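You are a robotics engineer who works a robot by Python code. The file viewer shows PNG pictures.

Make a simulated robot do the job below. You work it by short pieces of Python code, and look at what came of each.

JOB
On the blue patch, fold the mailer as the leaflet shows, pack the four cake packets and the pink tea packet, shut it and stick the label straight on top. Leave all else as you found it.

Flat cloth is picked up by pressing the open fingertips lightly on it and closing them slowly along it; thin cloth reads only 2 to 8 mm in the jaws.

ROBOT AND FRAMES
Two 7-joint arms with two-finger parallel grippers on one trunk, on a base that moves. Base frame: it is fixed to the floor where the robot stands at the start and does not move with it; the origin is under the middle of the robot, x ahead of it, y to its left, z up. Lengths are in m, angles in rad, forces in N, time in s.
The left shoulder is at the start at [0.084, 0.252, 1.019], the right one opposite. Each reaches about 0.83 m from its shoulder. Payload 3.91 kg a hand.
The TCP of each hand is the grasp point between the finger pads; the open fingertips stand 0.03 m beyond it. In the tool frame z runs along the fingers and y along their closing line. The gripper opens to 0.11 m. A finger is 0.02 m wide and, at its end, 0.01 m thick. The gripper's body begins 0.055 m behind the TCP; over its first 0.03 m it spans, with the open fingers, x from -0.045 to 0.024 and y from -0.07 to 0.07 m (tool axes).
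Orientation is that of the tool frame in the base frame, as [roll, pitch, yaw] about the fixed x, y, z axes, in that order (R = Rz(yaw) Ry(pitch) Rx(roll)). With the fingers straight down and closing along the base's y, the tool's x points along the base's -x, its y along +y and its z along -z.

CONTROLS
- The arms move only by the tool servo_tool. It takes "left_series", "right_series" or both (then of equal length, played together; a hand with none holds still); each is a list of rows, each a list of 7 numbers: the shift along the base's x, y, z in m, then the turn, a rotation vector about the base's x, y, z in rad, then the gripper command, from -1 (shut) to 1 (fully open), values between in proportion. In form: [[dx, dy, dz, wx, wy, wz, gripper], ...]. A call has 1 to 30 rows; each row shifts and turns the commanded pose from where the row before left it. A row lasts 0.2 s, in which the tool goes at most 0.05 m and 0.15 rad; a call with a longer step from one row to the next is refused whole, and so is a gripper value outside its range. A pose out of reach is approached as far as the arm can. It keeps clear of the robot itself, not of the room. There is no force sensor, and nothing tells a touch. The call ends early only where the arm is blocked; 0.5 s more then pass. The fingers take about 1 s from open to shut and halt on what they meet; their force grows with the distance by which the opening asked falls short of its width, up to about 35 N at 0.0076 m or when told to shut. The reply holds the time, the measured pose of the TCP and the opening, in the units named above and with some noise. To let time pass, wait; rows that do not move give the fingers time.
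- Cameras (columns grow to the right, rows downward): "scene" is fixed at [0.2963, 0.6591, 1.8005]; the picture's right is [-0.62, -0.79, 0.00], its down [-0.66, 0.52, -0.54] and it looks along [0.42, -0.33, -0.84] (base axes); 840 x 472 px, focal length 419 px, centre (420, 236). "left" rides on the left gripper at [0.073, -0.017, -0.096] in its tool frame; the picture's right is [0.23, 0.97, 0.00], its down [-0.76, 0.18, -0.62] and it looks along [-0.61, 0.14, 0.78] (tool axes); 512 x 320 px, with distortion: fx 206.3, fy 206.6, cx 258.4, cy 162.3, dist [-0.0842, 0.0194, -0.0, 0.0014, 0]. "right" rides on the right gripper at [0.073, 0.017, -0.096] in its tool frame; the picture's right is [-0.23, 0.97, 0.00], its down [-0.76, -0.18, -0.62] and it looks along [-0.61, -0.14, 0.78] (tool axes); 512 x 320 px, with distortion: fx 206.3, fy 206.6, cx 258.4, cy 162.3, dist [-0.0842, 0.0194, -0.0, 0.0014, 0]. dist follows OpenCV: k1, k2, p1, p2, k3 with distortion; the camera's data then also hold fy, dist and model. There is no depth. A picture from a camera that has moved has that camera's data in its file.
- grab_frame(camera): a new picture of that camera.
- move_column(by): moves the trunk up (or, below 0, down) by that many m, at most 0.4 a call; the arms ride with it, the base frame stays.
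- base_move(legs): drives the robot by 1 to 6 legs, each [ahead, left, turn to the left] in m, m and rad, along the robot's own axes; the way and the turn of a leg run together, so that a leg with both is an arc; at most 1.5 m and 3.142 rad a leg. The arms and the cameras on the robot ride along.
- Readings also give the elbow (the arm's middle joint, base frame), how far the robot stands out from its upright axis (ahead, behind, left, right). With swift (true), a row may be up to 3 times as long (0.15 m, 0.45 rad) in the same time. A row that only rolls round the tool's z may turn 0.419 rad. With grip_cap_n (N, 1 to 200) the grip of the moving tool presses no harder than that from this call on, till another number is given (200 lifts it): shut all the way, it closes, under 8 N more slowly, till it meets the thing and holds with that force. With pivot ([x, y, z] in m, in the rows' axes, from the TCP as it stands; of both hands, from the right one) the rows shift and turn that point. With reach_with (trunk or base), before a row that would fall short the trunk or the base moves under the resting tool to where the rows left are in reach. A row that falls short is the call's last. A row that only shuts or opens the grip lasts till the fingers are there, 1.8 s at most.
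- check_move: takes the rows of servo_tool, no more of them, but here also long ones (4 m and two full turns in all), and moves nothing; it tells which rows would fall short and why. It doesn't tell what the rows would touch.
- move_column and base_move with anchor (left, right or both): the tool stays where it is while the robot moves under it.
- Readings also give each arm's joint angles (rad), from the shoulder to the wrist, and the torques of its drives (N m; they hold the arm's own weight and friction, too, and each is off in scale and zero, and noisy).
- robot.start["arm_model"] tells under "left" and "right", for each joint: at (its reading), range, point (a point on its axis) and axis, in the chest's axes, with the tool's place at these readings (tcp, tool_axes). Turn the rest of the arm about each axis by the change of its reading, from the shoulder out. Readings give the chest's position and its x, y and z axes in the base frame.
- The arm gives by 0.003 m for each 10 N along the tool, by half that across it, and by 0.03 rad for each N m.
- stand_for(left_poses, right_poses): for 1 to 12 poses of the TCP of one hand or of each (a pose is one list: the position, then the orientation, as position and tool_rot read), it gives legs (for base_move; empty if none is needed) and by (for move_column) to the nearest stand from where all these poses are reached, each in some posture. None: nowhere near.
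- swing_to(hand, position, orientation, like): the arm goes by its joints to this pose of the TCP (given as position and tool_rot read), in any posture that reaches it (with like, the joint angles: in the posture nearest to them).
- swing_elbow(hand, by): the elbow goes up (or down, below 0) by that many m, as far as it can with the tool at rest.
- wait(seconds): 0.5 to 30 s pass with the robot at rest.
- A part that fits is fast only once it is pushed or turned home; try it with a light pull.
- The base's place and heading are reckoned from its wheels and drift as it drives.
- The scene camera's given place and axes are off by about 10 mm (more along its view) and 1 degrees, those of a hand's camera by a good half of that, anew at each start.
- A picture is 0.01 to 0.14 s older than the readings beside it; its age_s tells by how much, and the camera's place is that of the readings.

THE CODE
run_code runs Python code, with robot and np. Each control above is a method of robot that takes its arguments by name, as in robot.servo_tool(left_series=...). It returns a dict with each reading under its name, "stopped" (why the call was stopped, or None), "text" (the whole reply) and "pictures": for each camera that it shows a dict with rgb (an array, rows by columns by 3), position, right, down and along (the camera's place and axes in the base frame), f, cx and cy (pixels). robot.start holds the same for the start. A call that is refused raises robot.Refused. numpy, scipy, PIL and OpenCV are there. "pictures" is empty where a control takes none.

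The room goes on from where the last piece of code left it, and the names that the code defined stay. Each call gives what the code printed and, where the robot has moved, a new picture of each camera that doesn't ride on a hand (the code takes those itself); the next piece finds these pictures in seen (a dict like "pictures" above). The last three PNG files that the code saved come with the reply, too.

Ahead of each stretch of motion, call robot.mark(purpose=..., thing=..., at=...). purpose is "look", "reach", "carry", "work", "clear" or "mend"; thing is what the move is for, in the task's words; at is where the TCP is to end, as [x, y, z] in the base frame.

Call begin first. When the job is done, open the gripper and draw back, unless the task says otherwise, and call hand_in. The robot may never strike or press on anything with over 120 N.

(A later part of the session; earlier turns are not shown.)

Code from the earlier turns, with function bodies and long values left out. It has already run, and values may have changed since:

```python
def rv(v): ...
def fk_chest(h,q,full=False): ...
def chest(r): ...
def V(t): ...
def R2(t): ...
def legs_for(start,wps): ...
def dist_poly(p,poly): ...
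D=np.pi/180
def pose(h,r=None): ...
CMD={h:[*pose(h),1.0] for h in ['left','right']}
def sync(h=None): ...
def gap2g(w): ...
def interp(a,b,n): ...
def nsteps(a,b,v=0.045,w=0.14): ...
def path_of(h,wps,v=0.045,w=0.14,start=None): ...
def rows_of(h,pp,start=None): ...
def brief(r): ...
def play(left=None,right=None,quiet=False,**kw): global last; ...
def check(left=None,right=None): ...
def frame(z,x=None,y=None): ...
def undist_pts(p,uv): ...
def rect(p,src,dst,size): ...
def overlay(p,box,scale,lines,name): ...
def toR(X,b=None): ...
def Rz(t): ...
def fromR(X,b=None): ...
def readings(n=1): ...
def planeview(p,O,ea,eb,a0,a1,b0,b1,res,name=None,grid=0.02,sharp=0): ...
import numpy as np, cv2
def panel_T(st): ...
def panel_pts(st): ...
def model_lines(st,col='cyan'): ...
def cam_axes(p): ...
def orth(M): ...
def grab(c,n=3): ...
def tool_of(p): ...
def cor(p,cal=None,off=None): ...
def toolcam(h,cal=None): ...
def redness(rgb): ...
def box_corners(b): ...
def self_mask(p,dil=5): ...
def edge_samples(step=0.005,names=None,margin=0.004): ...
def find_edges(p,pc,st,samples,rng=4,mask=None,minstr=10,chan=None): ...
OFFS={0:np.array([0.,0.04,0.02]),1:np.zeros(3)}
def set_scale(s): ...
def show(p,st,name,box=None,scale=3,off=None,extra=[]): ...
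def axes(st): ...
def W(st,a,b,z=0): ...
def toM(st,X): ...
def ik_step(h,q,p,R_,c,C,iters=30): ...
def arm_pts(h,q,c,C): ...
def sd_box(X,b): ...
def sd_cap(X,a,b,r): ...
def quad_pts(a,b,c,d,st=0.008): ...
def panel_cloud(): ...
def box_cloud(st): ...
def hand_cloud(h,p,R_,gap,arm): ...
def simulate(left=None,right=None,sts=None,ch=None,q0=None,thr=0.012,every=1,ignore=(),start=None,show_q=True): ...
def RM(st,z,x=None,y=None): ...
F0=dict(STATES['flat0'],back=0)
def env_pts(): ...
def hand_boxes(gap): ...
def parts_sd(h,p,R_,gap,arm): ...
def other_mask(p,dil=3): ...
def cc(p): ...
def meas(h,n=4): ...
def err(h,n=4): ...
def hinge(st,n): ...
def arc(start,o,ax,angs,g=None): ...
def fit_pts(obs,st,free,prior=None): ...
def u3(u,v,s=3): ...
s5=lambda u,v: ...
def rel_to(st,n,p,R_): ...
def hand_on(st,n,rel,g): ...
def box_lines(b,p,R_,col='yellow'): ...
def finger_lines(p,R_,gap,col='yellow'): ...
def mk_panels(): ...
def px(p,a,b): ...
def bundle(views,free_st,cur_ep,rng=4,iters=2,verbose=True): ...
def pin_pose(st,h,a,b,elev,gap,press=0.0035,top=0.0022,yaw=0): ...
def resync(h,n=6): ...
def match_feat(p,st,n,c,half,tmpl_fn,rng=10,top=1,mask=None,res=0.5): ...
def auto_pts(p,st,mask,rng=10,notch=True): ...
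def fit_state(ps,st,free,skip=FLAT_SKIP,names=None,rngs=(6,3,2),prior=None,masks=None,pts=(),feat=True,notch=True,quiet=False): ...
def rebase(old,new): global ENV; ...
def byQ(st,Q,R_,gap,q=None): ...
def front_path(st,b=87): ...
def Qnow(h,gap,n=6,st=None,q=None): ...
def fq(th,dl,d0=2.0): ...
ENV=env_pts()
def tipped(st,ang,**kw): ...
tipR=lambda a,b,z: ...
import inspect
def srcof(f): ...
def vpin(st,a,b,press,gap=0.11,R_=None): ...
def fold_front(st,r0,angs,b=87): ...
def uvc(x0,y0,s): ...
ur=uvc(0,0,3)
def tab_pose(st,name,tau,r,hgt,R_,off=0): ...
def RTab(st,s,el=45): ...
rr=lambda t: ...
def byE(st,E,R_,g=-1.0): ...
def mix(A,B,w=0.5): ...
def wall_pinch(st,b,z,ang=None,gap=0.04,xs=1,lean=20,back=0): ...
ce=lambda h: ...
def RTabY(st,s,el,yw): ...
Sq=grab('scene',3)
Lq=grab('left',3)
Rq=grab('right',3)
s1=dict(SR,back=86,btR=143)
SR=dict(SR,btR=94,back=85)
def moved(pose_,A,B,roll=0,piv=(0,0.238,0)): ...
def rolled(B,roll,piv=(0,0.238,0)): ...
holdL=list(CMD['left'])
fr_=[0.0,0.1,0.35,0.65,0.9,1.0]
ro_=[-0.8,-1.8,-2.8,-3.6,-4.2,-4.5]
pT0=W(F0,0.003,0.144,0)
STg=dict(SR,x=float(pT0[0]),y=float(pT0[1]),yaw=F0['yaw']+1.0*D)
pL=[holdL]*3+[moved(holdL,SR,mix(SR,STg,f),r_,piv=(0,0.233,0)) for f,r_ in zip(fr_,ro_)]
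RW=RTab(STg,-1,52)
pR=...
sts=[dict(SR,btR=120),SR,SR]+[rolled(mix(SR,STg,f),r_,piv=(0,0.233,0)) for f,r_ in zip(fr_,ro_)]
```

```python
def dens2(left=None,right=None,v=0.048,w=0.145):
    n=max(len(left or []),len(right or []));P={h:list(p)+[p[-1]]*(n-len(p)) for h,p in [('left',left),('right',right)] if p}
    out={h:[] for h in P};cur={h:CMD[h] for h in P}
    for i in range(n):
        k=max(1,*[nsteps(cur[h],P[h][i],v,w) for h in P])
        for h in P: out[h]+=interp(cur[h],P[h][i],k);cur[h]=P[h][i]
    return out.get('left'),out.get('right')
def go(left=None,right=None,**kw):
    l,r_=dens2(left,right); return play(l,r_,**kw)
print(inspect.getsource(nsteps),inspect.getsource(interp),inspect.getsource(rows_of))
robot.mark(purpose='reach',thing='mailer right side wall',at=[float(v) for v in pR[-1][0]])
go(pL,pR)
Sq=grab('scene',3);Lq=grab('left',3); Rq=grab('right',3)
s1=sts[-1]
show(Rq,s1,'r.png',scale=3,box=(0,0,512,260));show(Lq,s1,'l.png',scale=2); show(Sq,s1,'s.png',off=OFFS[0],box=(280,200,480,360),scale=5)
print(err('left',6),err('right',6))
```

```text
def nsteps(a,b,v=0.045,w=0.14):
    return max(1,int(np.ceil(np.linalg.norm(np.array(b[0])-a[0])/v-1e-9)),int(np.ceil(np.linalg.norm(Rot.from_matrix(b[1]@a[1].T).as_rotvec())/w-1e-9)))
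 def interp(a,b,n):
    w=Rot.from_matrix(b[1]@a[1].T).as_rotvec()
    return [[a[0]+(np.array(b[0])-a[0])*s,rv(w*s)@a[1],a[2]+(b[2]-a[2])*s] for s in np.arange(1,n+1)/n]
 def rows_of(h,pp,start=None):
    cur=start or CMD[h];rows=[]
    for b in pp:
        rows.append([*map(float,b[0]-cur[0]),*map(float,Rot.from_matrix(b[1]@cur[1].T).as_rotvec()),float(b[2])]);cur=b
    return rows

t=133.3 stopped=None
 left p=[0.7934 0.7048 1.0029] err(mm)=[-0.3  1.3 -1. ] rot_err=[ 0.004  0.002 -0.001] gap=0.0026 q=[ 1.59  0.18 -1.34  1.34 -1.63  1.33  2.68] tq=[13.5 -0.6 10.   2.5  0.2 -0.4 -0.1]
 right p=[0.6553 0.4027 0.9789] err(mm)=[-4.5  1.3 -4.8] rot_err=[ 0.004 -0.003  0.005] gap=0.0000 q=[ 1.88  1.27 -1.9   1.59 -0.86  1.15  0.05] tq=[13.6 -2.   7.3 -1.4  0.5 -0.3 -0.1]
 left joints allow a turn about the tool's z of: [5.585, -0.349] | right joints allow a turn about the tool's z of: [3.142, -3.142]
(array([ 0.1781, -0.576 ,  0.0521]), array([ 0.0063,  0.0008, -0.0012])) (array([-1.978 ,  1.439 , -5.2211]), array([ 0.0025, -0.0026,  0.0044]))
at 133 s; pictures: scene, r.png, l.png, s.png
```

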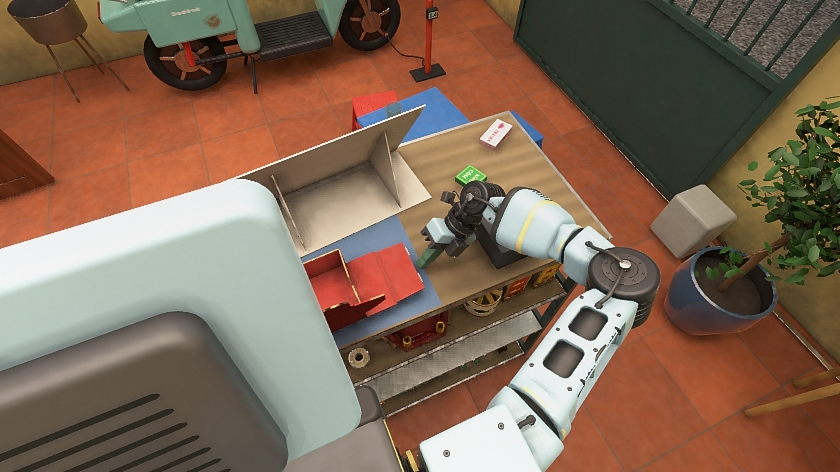

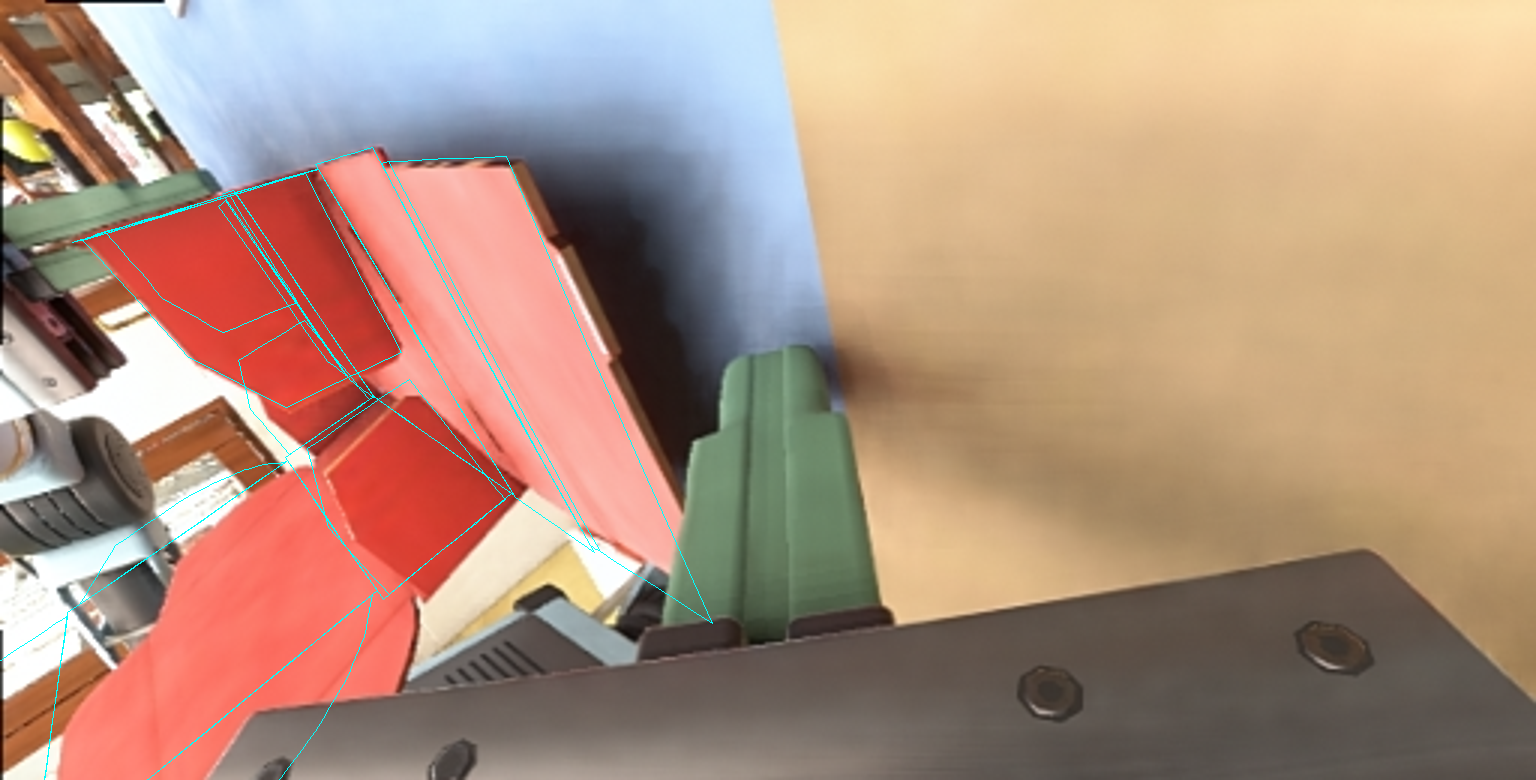

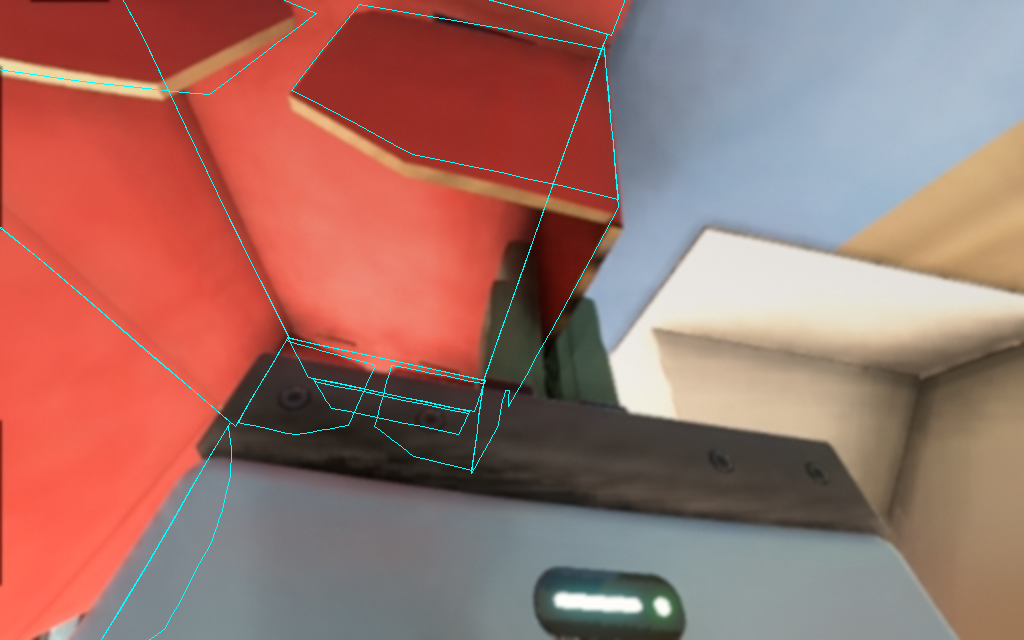

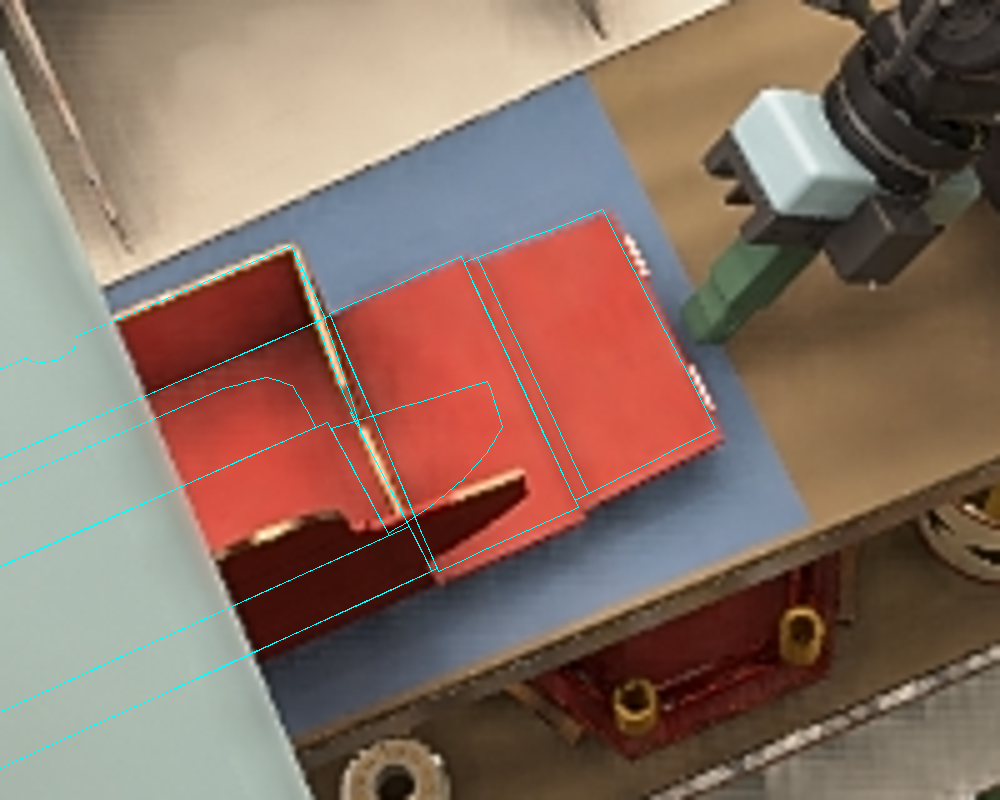

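```python
obs=[(Rq,'inR',(61.3,-242),ur(517,163)),(Rq,'outR',(68,-174),ur(382,150)),(Rq,'outR',(-68,-174),ur(597,540)),(Rq,'back',(-68.5,-107.2),ur(527,488)),(Rq,'ftR',(112,-169.5),ur(287,407)),(Rq,'ftR',(125.7,-143),ur(193,361)),(Rq,'front',(130.3,-107.2),ur(80,240)),
(Rq,'btR',(-112,-169.5),ur(326,476)),(Rq,'btR',(-125.7,-143),ur(354,538)),(Rq,'back',(-131,-107.2),ur(420,600)),(Rq,'back',(-131,107.2),ur(310,460)),(Rq,'btL',(-112,169.5),ur(255,394))]
us5=uvc(280,200,5)
obs+=[(Sq,'inR',(61.3,-242),us5(608,210)),(Sq,'inR',(-61.3,-242),us5(722,440)),(Sq,'earR',(-238,-154),us5(524,473))]
s10=fit_pts(obs,dict(s1,back=78,pitch=-0.03,front=85),['x','y','zz','yaw','roll','pitch','front','back','ftR','btR'],prior={'front':3,'zz':0.004})
show(Rq,s10,'r.png',scale=3,box=(0,0,512,260));show(Sq,s10,'s.png',off=OFFS[0],box=(280,200,480,360),scale=5)
T=panel_T(dict(s10,z=s10['zz']))
for a_ in [60,15,-5,-60]: print(np.round(toM(STg,T['inR'][0]@np.array([a_,-238,-1.1])/1000+T['inR'][1])*1000,1))
def Enow(h,st):
    p,R_=meas(h,8);sy=1 if R_[2,1]>0 else -1
    return np.round(toM(st,p+R_@np.array([0,sy*0.01,0.03]))*1000,1)
print(Enow('right',STg))
```

```text
res [ 0.  -0.  -0.4  0.4  4.9  0.3 -0.7 -0.1  0.5  0.2 -0.4 -2.1  0.1  0.3 -1.  -0.6  1.1  2.2  0.6  0.7  0.9  0.5 -2.  -6.2 -0.8  0.8 -1.  -0.3 -0.2
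 -0.6]
x=0.7166±0.0009, y=0.6725±0.0014, zz=0.9574±0.0008, yaw=-0.2284±0.0046, roll=-0.0818±0.0058, pitch=-0.0477±0.0066, front=83.9000±0.6626, back=77.6739±0.7652, ftR=93.7358±3.3616, btR=93.8816±4.9778
  centre in F0 [  2.3723 144.6367  13.2291] yaw 0.9142355820740153
[  58.5 -236.6   35.4]
[  13.6 -236.6   33.3]
[  -6.4 -236.6   32.3]
[ -61.3 -236.7   29.7]
[   2.7 -249.    16.9]
at 133 s; pictures: r.png, s.png
```

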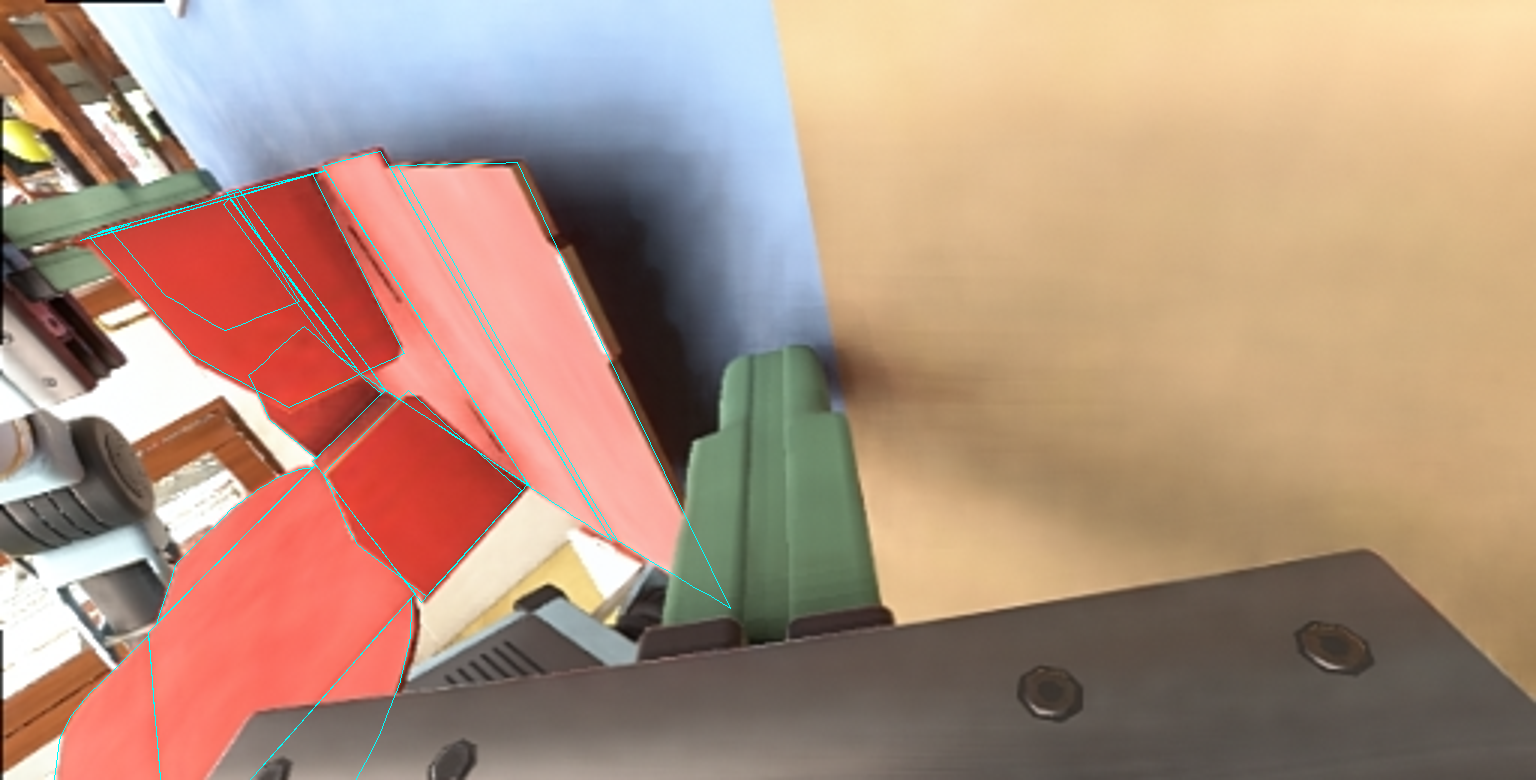

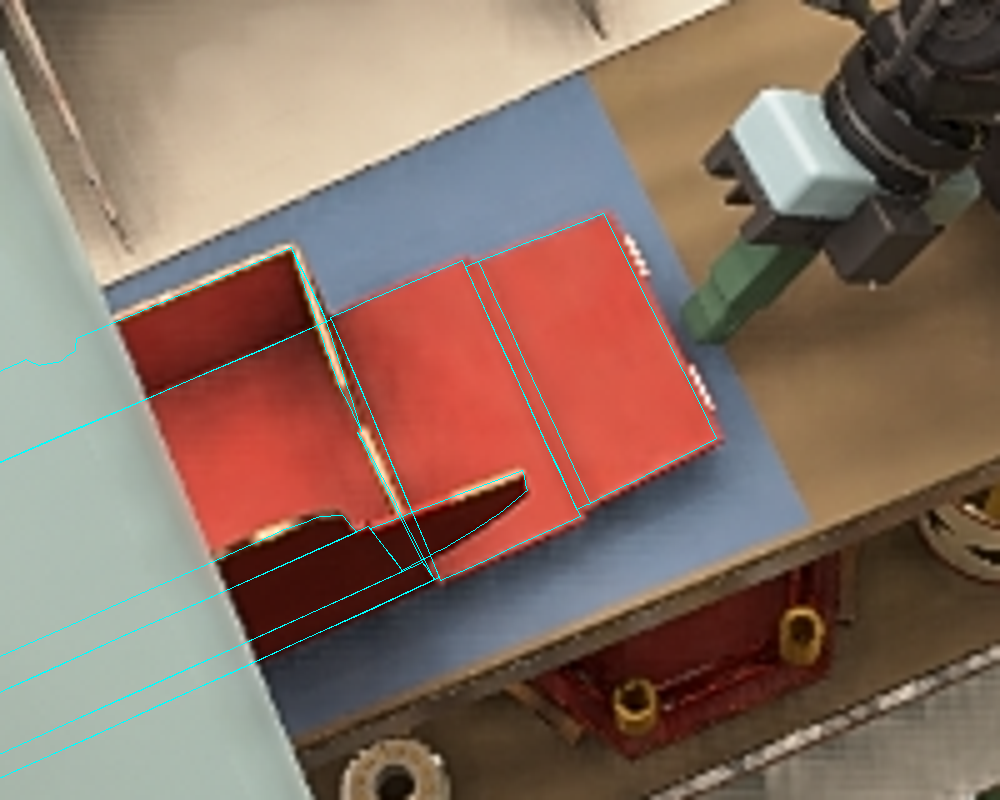

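```python
STg=dict(STg,back=79,ftR=94,btR=94)
def wing_pose(st,s,phi,el,d=20,a=5,L=130.3,dz=0):
    f=phi*D;e=el*D
    T_=np.array([107.7,1.1])+L*np.array([np.cos(f),np.sin(f)])+1.1*np.array([np.sin(f),-np.cos(f)])
    E=T_-d*np.array([np.cos(e),np.sin(e)])
    R_=RTab(st,s,el)
    return [W(st,a/1000,s*E[0]/1000,(E[1]+dz)/1000)-R_@np.array([0,s*sy_(s)*0.01,0.03]),R_,-1.0]
def sy_(s):
    R_=RTab(STg,s,45);return s*(1 if R_[2,1]>0 else -1)
resync('right')
RW=RTab(STg,-1,52)
ins=[byE(STg,(4,-236,16.5),RW),byE(STg,(5,-224,16.5),RW)]
elf=lambda f:np.interp(f,[14,90],[52,90])
ph=[14,14,14,22,30,38,46,54]
up=[wing_pose(STg,-1,f,elf(f)) for f in ph]
flatL=moved(holdL,SR,STg,0);flatL[0]=flatL[0]-[0,0,0.001]
pL=[list(CMD['left'])]*2+interp(CMD['left'],flatL,3)
for w in ins+up: print(np.round(toM(STg,w[0]+w[1]@np.array([0,0.01*np.sign(RW[2,1]),0.03]))*1000,1))
q=simulate(pL,ins+up,[s10]*2+[dict(STg,outR=f) for f in ph]);print(check(pL,ins+up))
```

```text
[   4.  -236.    16.5]
[   5.  -224.    16.5]
[   5.  -222.1   15.8]
[   5.  -222.1   15.8]
[   5.  -222.1   15.8]
[   5.  -217.7   32.3]
[   5.  -211.1   48. ]
[   5.  -202.3   62.5]
[   5.  -191.5   75.5]
[   5.  -179.    86.8]
   ('left', 'fingers', 'base') 11.5 mm @4
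   ('left', 'fingers', 'front') -0.5 mm @0
   ('right', 'fingers', 'inR') 0.7 mm @1
   ('right', 'fingers', 'table') 3.5 mm @2
left q end [ 1.6   0.14 -1.38  1.3  -1.66  1.35  2.69] margin [1.37 0.54 1.19 1.17 1.21 0.65 0.31] elbow [-0.086  0.516  0.206]
right q end [ 2.15  1.12 -1.92  1.86 -1.21  1.26  0.66] margin [0.81 1.32 0.64 0.65 1.65 0.74 2.34] elbow [-0.236 -0.293  0.323]
every row is in reach
at 133 s; pictures: scene
```

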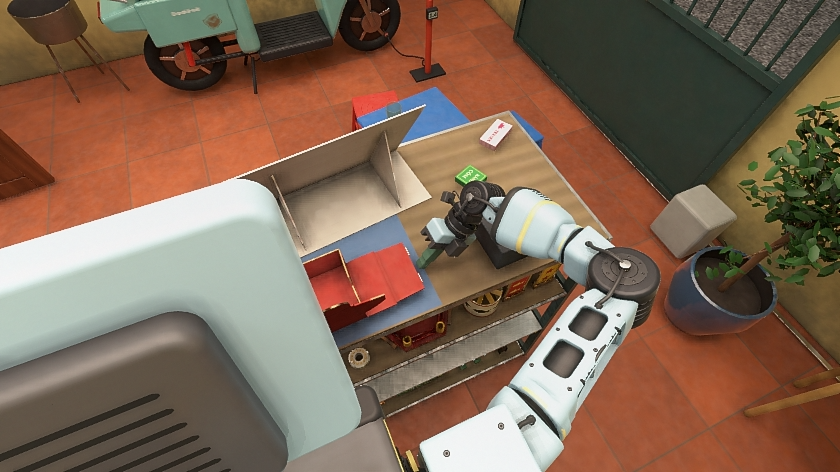

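```python
ph=[15,19,25,33,41,49,57]
up=[wing_pose(STg,-1,f,elf(f)) for f in ph]
robot.mark(purpose='work',thing='mailer right side wall',at=[float(v) for v in up[-1][0]])
go(pL,ins+up)
Sq=grab('scene',3);Lq=grab('left',3); Rq=grab('right',3)
s1=dict(STg,outR=56)
show(Rq,s1,'r.png',scale=3,box=(0,0,512,260));show(Lq,s1,'l.png',scale=2); show(Sq,s1,'s.png',off=OFFS[0],box=(280,200,480,360),scale=5)
print(err('left',6),err('right',6))
```

```text
t=135.5 stopped=None
 left p=[0.7933 0.6994 0.9891] err(mm)=[ 0.5 -0.1  0.8] rot_err=[ 0.004  0.005 -0.002] gap=0.0026 q=[ 1.6   0.14 -1.38  1.28 -1.65  1.36  2.69] tq=[12.6 -0.9  7.8  2.4  0.5 -0.2  0. ]
 right p=[0.6799 0.4836 1.063 ] err(mm)=[1.1 0.1 2.3] rot_err=[-0.006  0.002 -0.004] gap=0.0000 q=[ 2.19  1.09 -1.94  1.87 -1.22  1.28  0.7 ] tq=[14.5 -5.3  7.6 -2.5  0.4 -0.6 -0.2]
 left joints allow a turn about the tool's z of: [5.585, -0.349] | right joints allow a turn about the tool's z of: [2.443, -3.665]
(array([ 1.3825, -0.5706,  0.5337]), array([ 0.0045,  0.0039, -0.0023])) (array([ 0.4689, -0.148 ,  1.3595]), array([-0.0068,  0.0023, -0.0021]))
at 135 s; pictures: scene, r.png, l.png, s.png
```

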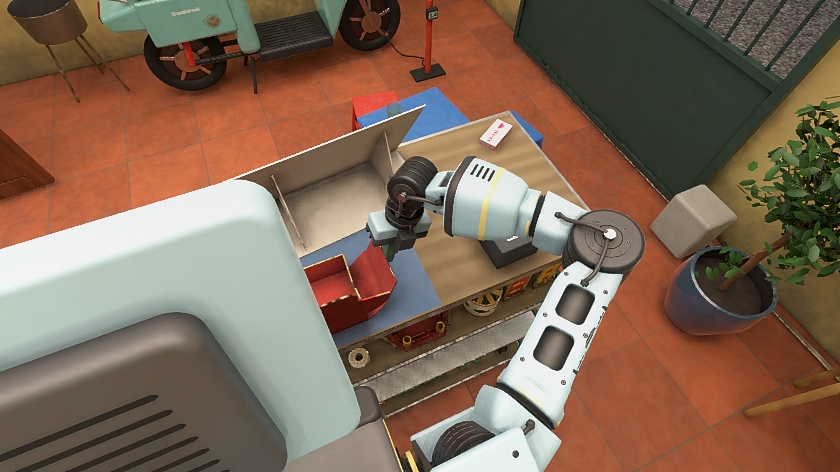

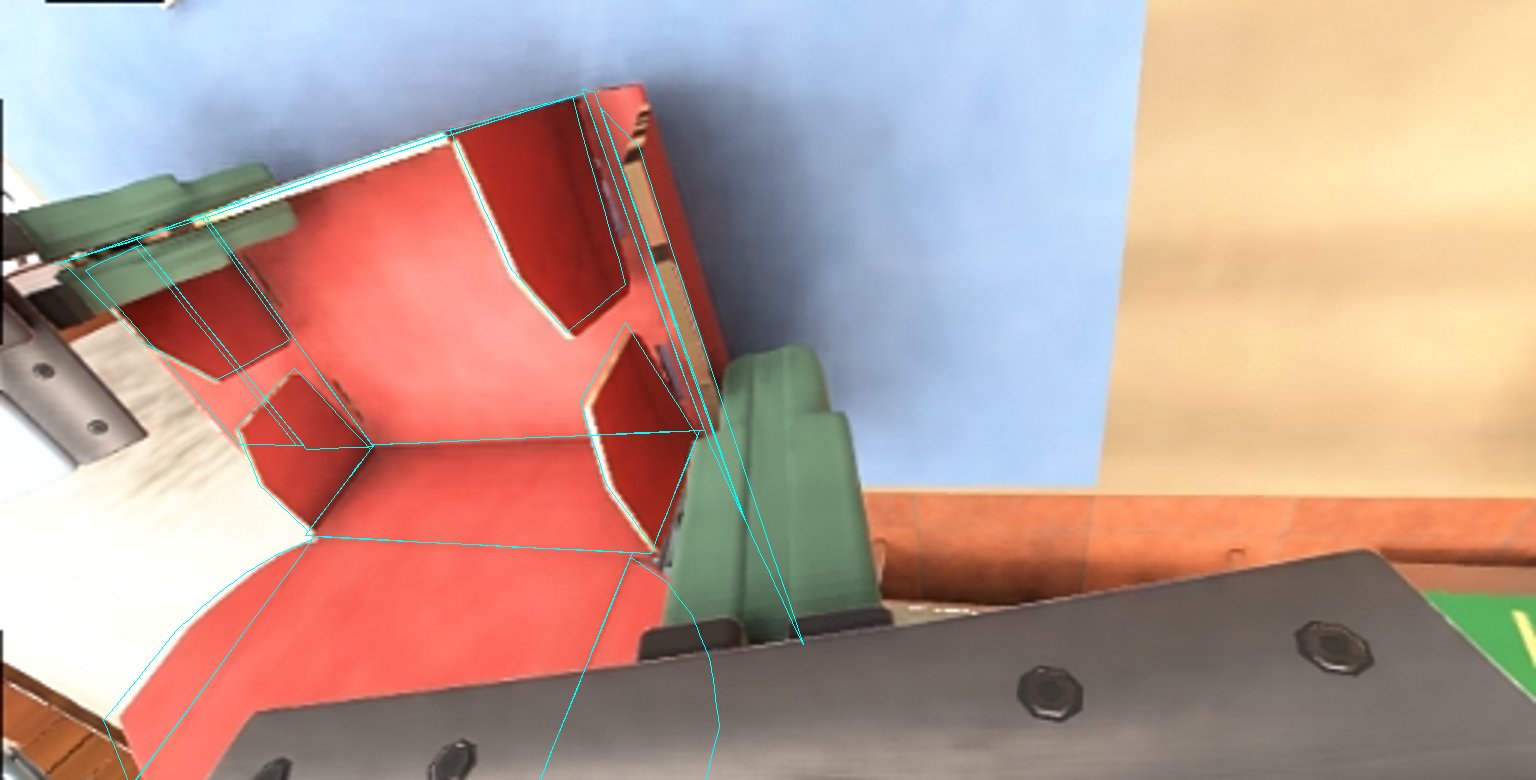

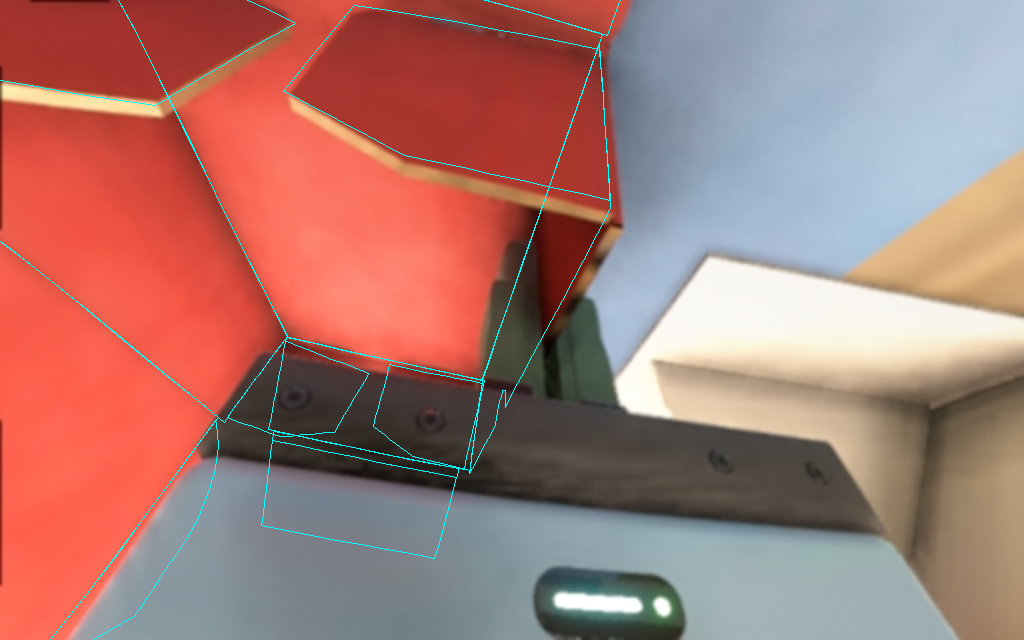

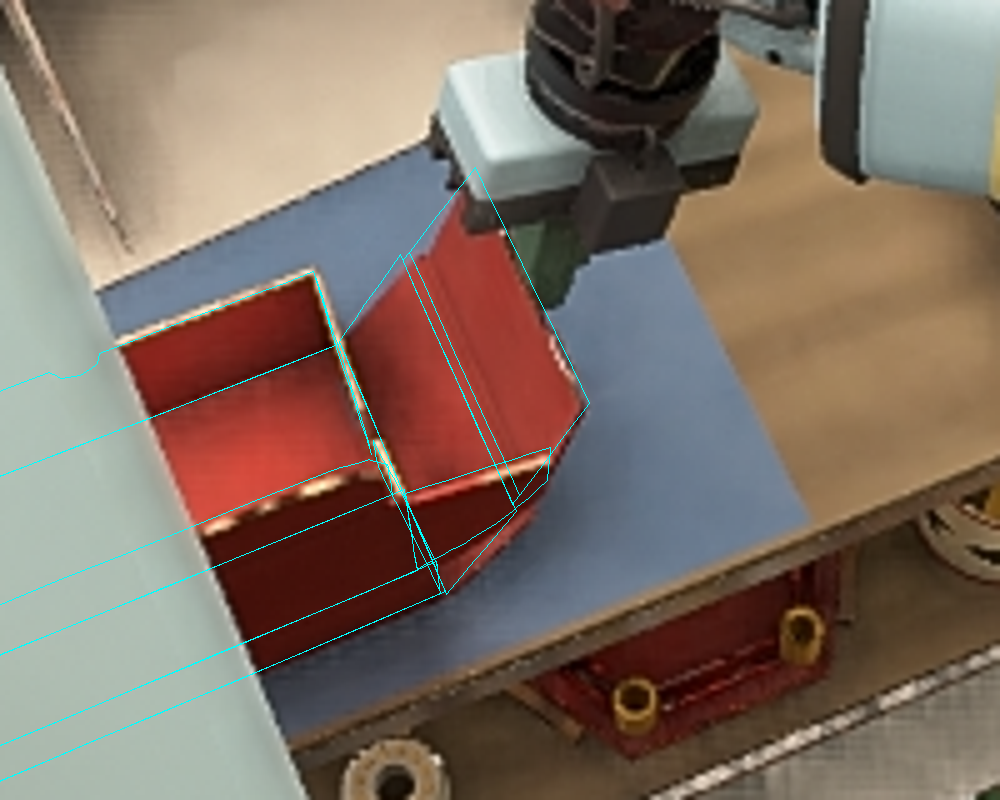

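```python
obs=[(Rq,'inR',(61.3,-242),ur(633,157)),(Rq,'outR',(68,-174),ur(640,87)),(Rq,'front',(130.3,-107.2),ur(449,135)),(Rq,'ftR',(112,-169.5),ur(571,337)),(Rq,'ftR',(125.7,-143),ur(512,270)),
(Rq,'btR',(-112,-169.5),ur(586,404)),(Rq,'btR',(-125.7,-143),ur(609,487)),(Rq,'back',(-131,-107.2),ur(656,554)),(Rq,'back',(-131,107.2),ur(311,535)),(Rq,'btL',(-112,169.5),ur(240,431)),(Rq,'ftL',(112,169.5),ur(217,379)),(Rq,'base',(-66.7,107.2),ur(372,446)),
(Sq,'inR',(-61.3,-242),us5(587,405)),(Sq,'outR',(68,-174),us5(416,254)),(Sq,'earR',(-238,-154),us5(551,456))]
s11=fit_pts(obs,dict(STg,outR=45,spR=12,inR=12),['x','y','yaw','roll','front','back','ftR','btR','outR','spR','inR'],prior={'front':3,'spR':5,'inR':5,'roll':0.01})
show(Rq,s11,'r.png',scale=3,box=(0,0,512,260));show(Sq,s11,'s.png',off=OFFS[0],box=(280,200,480,360),scale=5)
def inpanel(st,n,X):
    T=panel_T(dict(st,z=st['zz']))[n];return np.round(T[0].T@(X-T[1])*1000,1)
p_,R__=meas('right',8);print(Enow('right',s11),inpanel(s11,'inR',p_+R__@np.array([0,0.01*np.sign(RW[2,1]),0.03])))
print(np.round(toM(STg,[s11['x'],s11['y'],s11['zz']])*1000,1))
```

```text
res [ 0.   0.1 -0.4 -0.8 -0.   0.  -0.3 -0.4  0.5 -0.1 -0.2  0.6  0.6  0.3 -0.8  0.9 -1.3  0.6 -0.4 -0.5 -0.   0.7  1.3 -0.2 -0.2  0.7  1.   0.6  0.5
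 -0.8]
x=0.7160±0.0006, y=0.6712±0.0009, yaw=-0.2299±0.0034, roll=-0.0014±0.0047, front=87.1903±0.5630, back=78.7244±0.5371, ftR=93.6226±1.3340, btR=93.1540±1.3347, outR=47.1473±0.9257, spR=9.7777±3.9033, inR=9.9318±4.2671
  centre in F0 [  2.0967 143.1887   0.    ] yaw 0.8292548740893418
[   6.9 -173.3   91.8] [   6.9 -220.6   -2.4]
[-0.9 -0.8  0. ]
at 135 s; pictures: r.png, s.png
```

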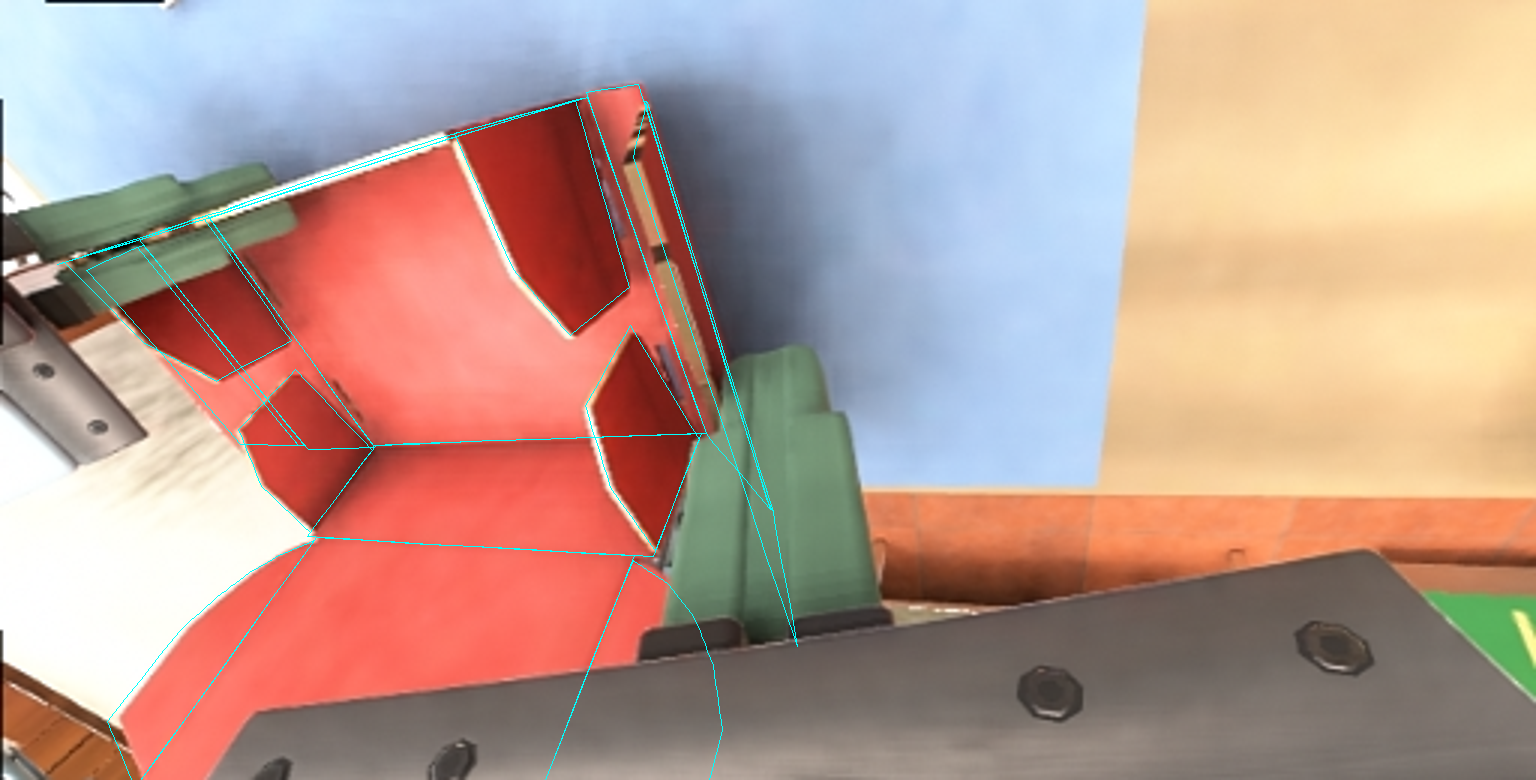

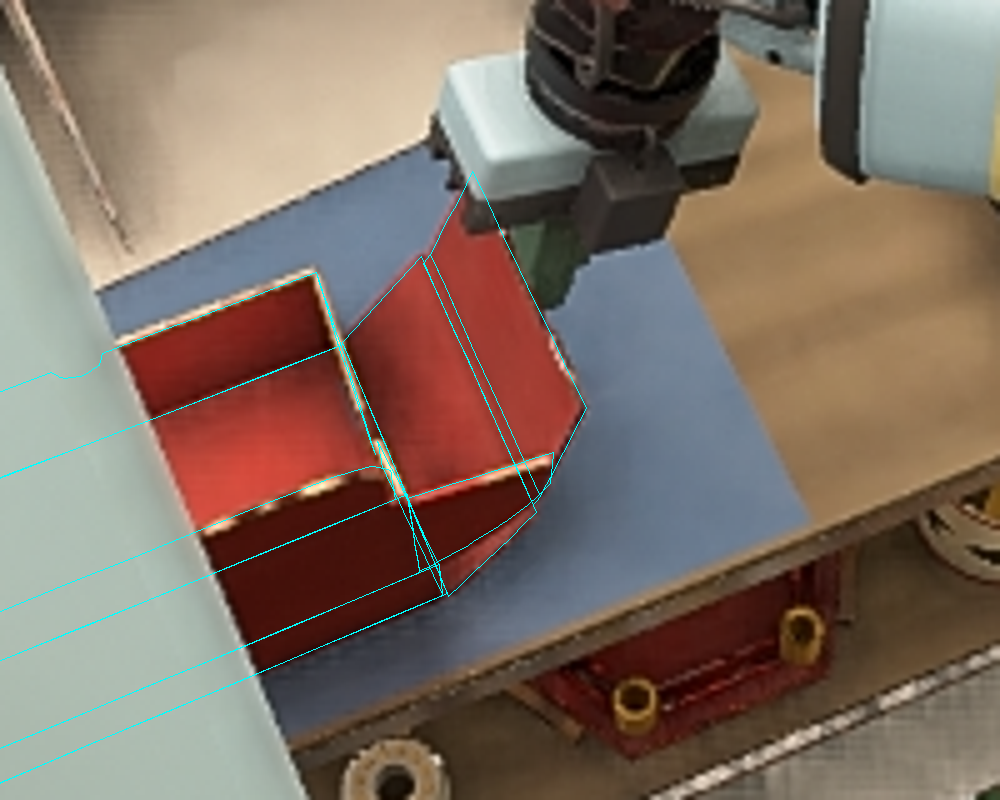

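```python
STg=dict(STg,x=(STg['x']+s11['x'])/2,y=s11['y'],yaw=s11['yaw'],back=79)
def roll_C(phi,psi,r,split=0.5):
    f=phi*D;p=psi*D
    h1=np.array([107.7,1.1])+63.4*np.array([np.cos(f),np.sin(f)])
    h2=h1+6.4*np.array([np.cos(f+p*split),np.sin(f+p*split)])
    t=f+p
    return h2+r*np.array([np.cos(t),np.sin(t)])+1.1*np.array([np.sin(t),-np.cos(t)])
def roll_pose(st,s,phi,psi,r,el,gap,a=5,edge='E'):
    C_=roll_C(phi,psi,r);R_=RTab(st,s,el);sy=1 if RTab(st,s,45)[2,1]>0 else -1
    off=gap/2000+(0.01 if edge=='E' else 0)
    return [W(st,a/1000,s*C_[0]/1000,C_[1]/1000)-R_@np.array([0,sy*off,0.03]),R_,-1.0 if gap==0 else gap2g(gap/1000)]
S2_=[(55,22,43,77,0),(63,24,43,80,0),(71,26,43.5,83,0),(79,28,44,86,0),(87,31,44.5,89,8),(90,43,45,90,20),(90,56,46,90,32),(90,69,47,90,43),(90,81,48,90,52),(90,90,49,90,52)]
p2=[roll_pose(STg,-1,*v) for v in S2_]
for v,w in zip(S2_,p2): print(v,np.round(roll_C(*v[:3]),1),np.round(toM(STg,w[0])*1000,1))
sts=[dict(STg,outR=v[0],spR=v[1]/2,inR=v[1]/2) for v in S2_]
q=simulate(None,p2,sts,thr=0.02);print(check(None,p2))
```

```text
(55, 22, 43, 77, 0) [157.4 100.5] [   5.  -173.9  127.5]
(63, 24, 43, 80, 0) [141.5 106.7] [   5.  -156.5  134.5]
(71, 26, 43.5, 83, 0) [124.8 110.7] [   5.  -138.4  139.3]
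(79, 28, 44, 86, 0) [107.6 112.1] [   5.  -119.7  141.4]
(87, 31, 44.5, 89, 8) [ 89.7 110.5] [   5.  -104.2  140.2]
(90, 43, 45, 90, 20) [ 75.5 104.1] [  5.  -95.5 134.1]
(90, 56, 46, 90, 32) [67.2 96.8] [  5.  -93.2 126.8]
(90, 69, 47, 90, 43) [60.6 87.6] [  5.  -92.1 117.6]
(90, 81, 48, 90, 52) [56.3 78. ] [  5.  -92.3 108. ]
(90, 90, 49, 90, 52) [54.2 70.1] [  5.  -90.2 100.1]
   ('left', 'fingers', 'base') 11.5 mm @0
   ('left', 'fingers', 'front') -0.4 mm @0
   ('left', 'fingers', 'table') 13.0 mm @0
   ('right', 'fingers', 'inR') 1.1 mm @0
   ('right', 'fingers', 'outR') 10.3 mm @9
   ('right', 'fingers', 'spR') 10.3 mm @9
right q end [ 2.2   0.71 -1.99  1.91 -1.37  1.31  1.11] margin [0.7  1.12 0.57 0.6  1.49 0.63 1.89] elbow [-0.147 -0.203  0.363]
every row is in reach
at 135 s; pictures: scene
```

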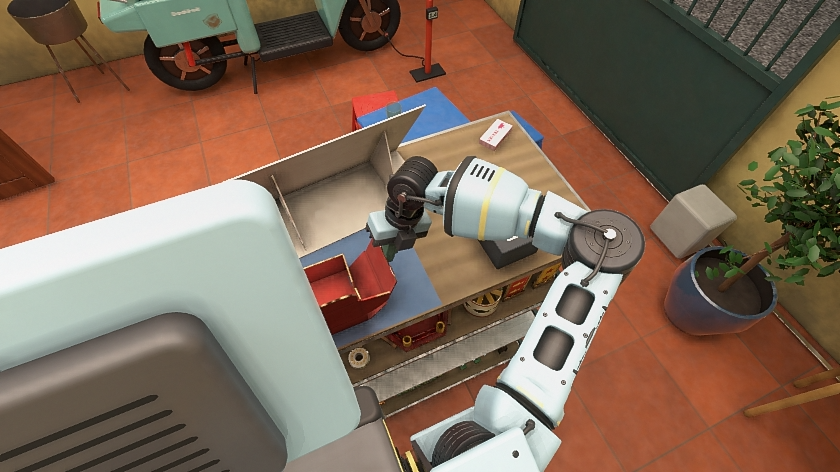

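```python
robot.mark(purpose='work',thing='mailer right side wall',at=[float(v) for v in p2[-1][0]])
go(None,p2)
Sq=grab('scene',3);Lq=grab('left',3); Rq=grab('right',3)
s1=dict(STg,outR=90,spR=45,inR=45)
show(Rq,s1,'r.png',scale=3,box=(0,0,512,260));show(Lq,s1,'l.png',scale=2); show(Sq,s1,'s.png',off=OFFS[0],box=(280,200,480,360),scale=5)
print(err('left',6),err('right',6))
```

```text
t=137.9 stopped=None
 left p=[0.7931 0.6992 0.9889] err(mm)=[ 0.3 -0.3  0.6] rot_err=[ 0.007  0.004 -0.003] gap=0.0026 q=[ 1.61  0.13 -1.38  1.28 -1.65  1.36  2.69] tq=[11.9 -1.4  8.2  1.6  0.4 -0.2 -0. ]
 right p=[0.7024 0.5821 1.0467] err(mm)=[ 1.5 -0.2  2.4] rot_err=[ 0.002 -0.002 -0.005] gap=0.0518 q=[ 2.22  0.71 -2.01  1.9  -1.36  1.31  1.1 ] tq=[15.1 -3.8  5.7 -2.7 -0.1 -0.  -0.2]
 right joints allow a turn about the tool's z of: [1.92, -4.014]
(array([ 0.3165, -0.3998,  0.5832]), array([ 0.0069,  0.0032, -0.0034])) (array([2.0735, 0.7521, 0.0496]), array([ 0.0024, -0.0016, -0.0052]))
at 138 s; pictures: scene, r.png, l.png, s.png
```

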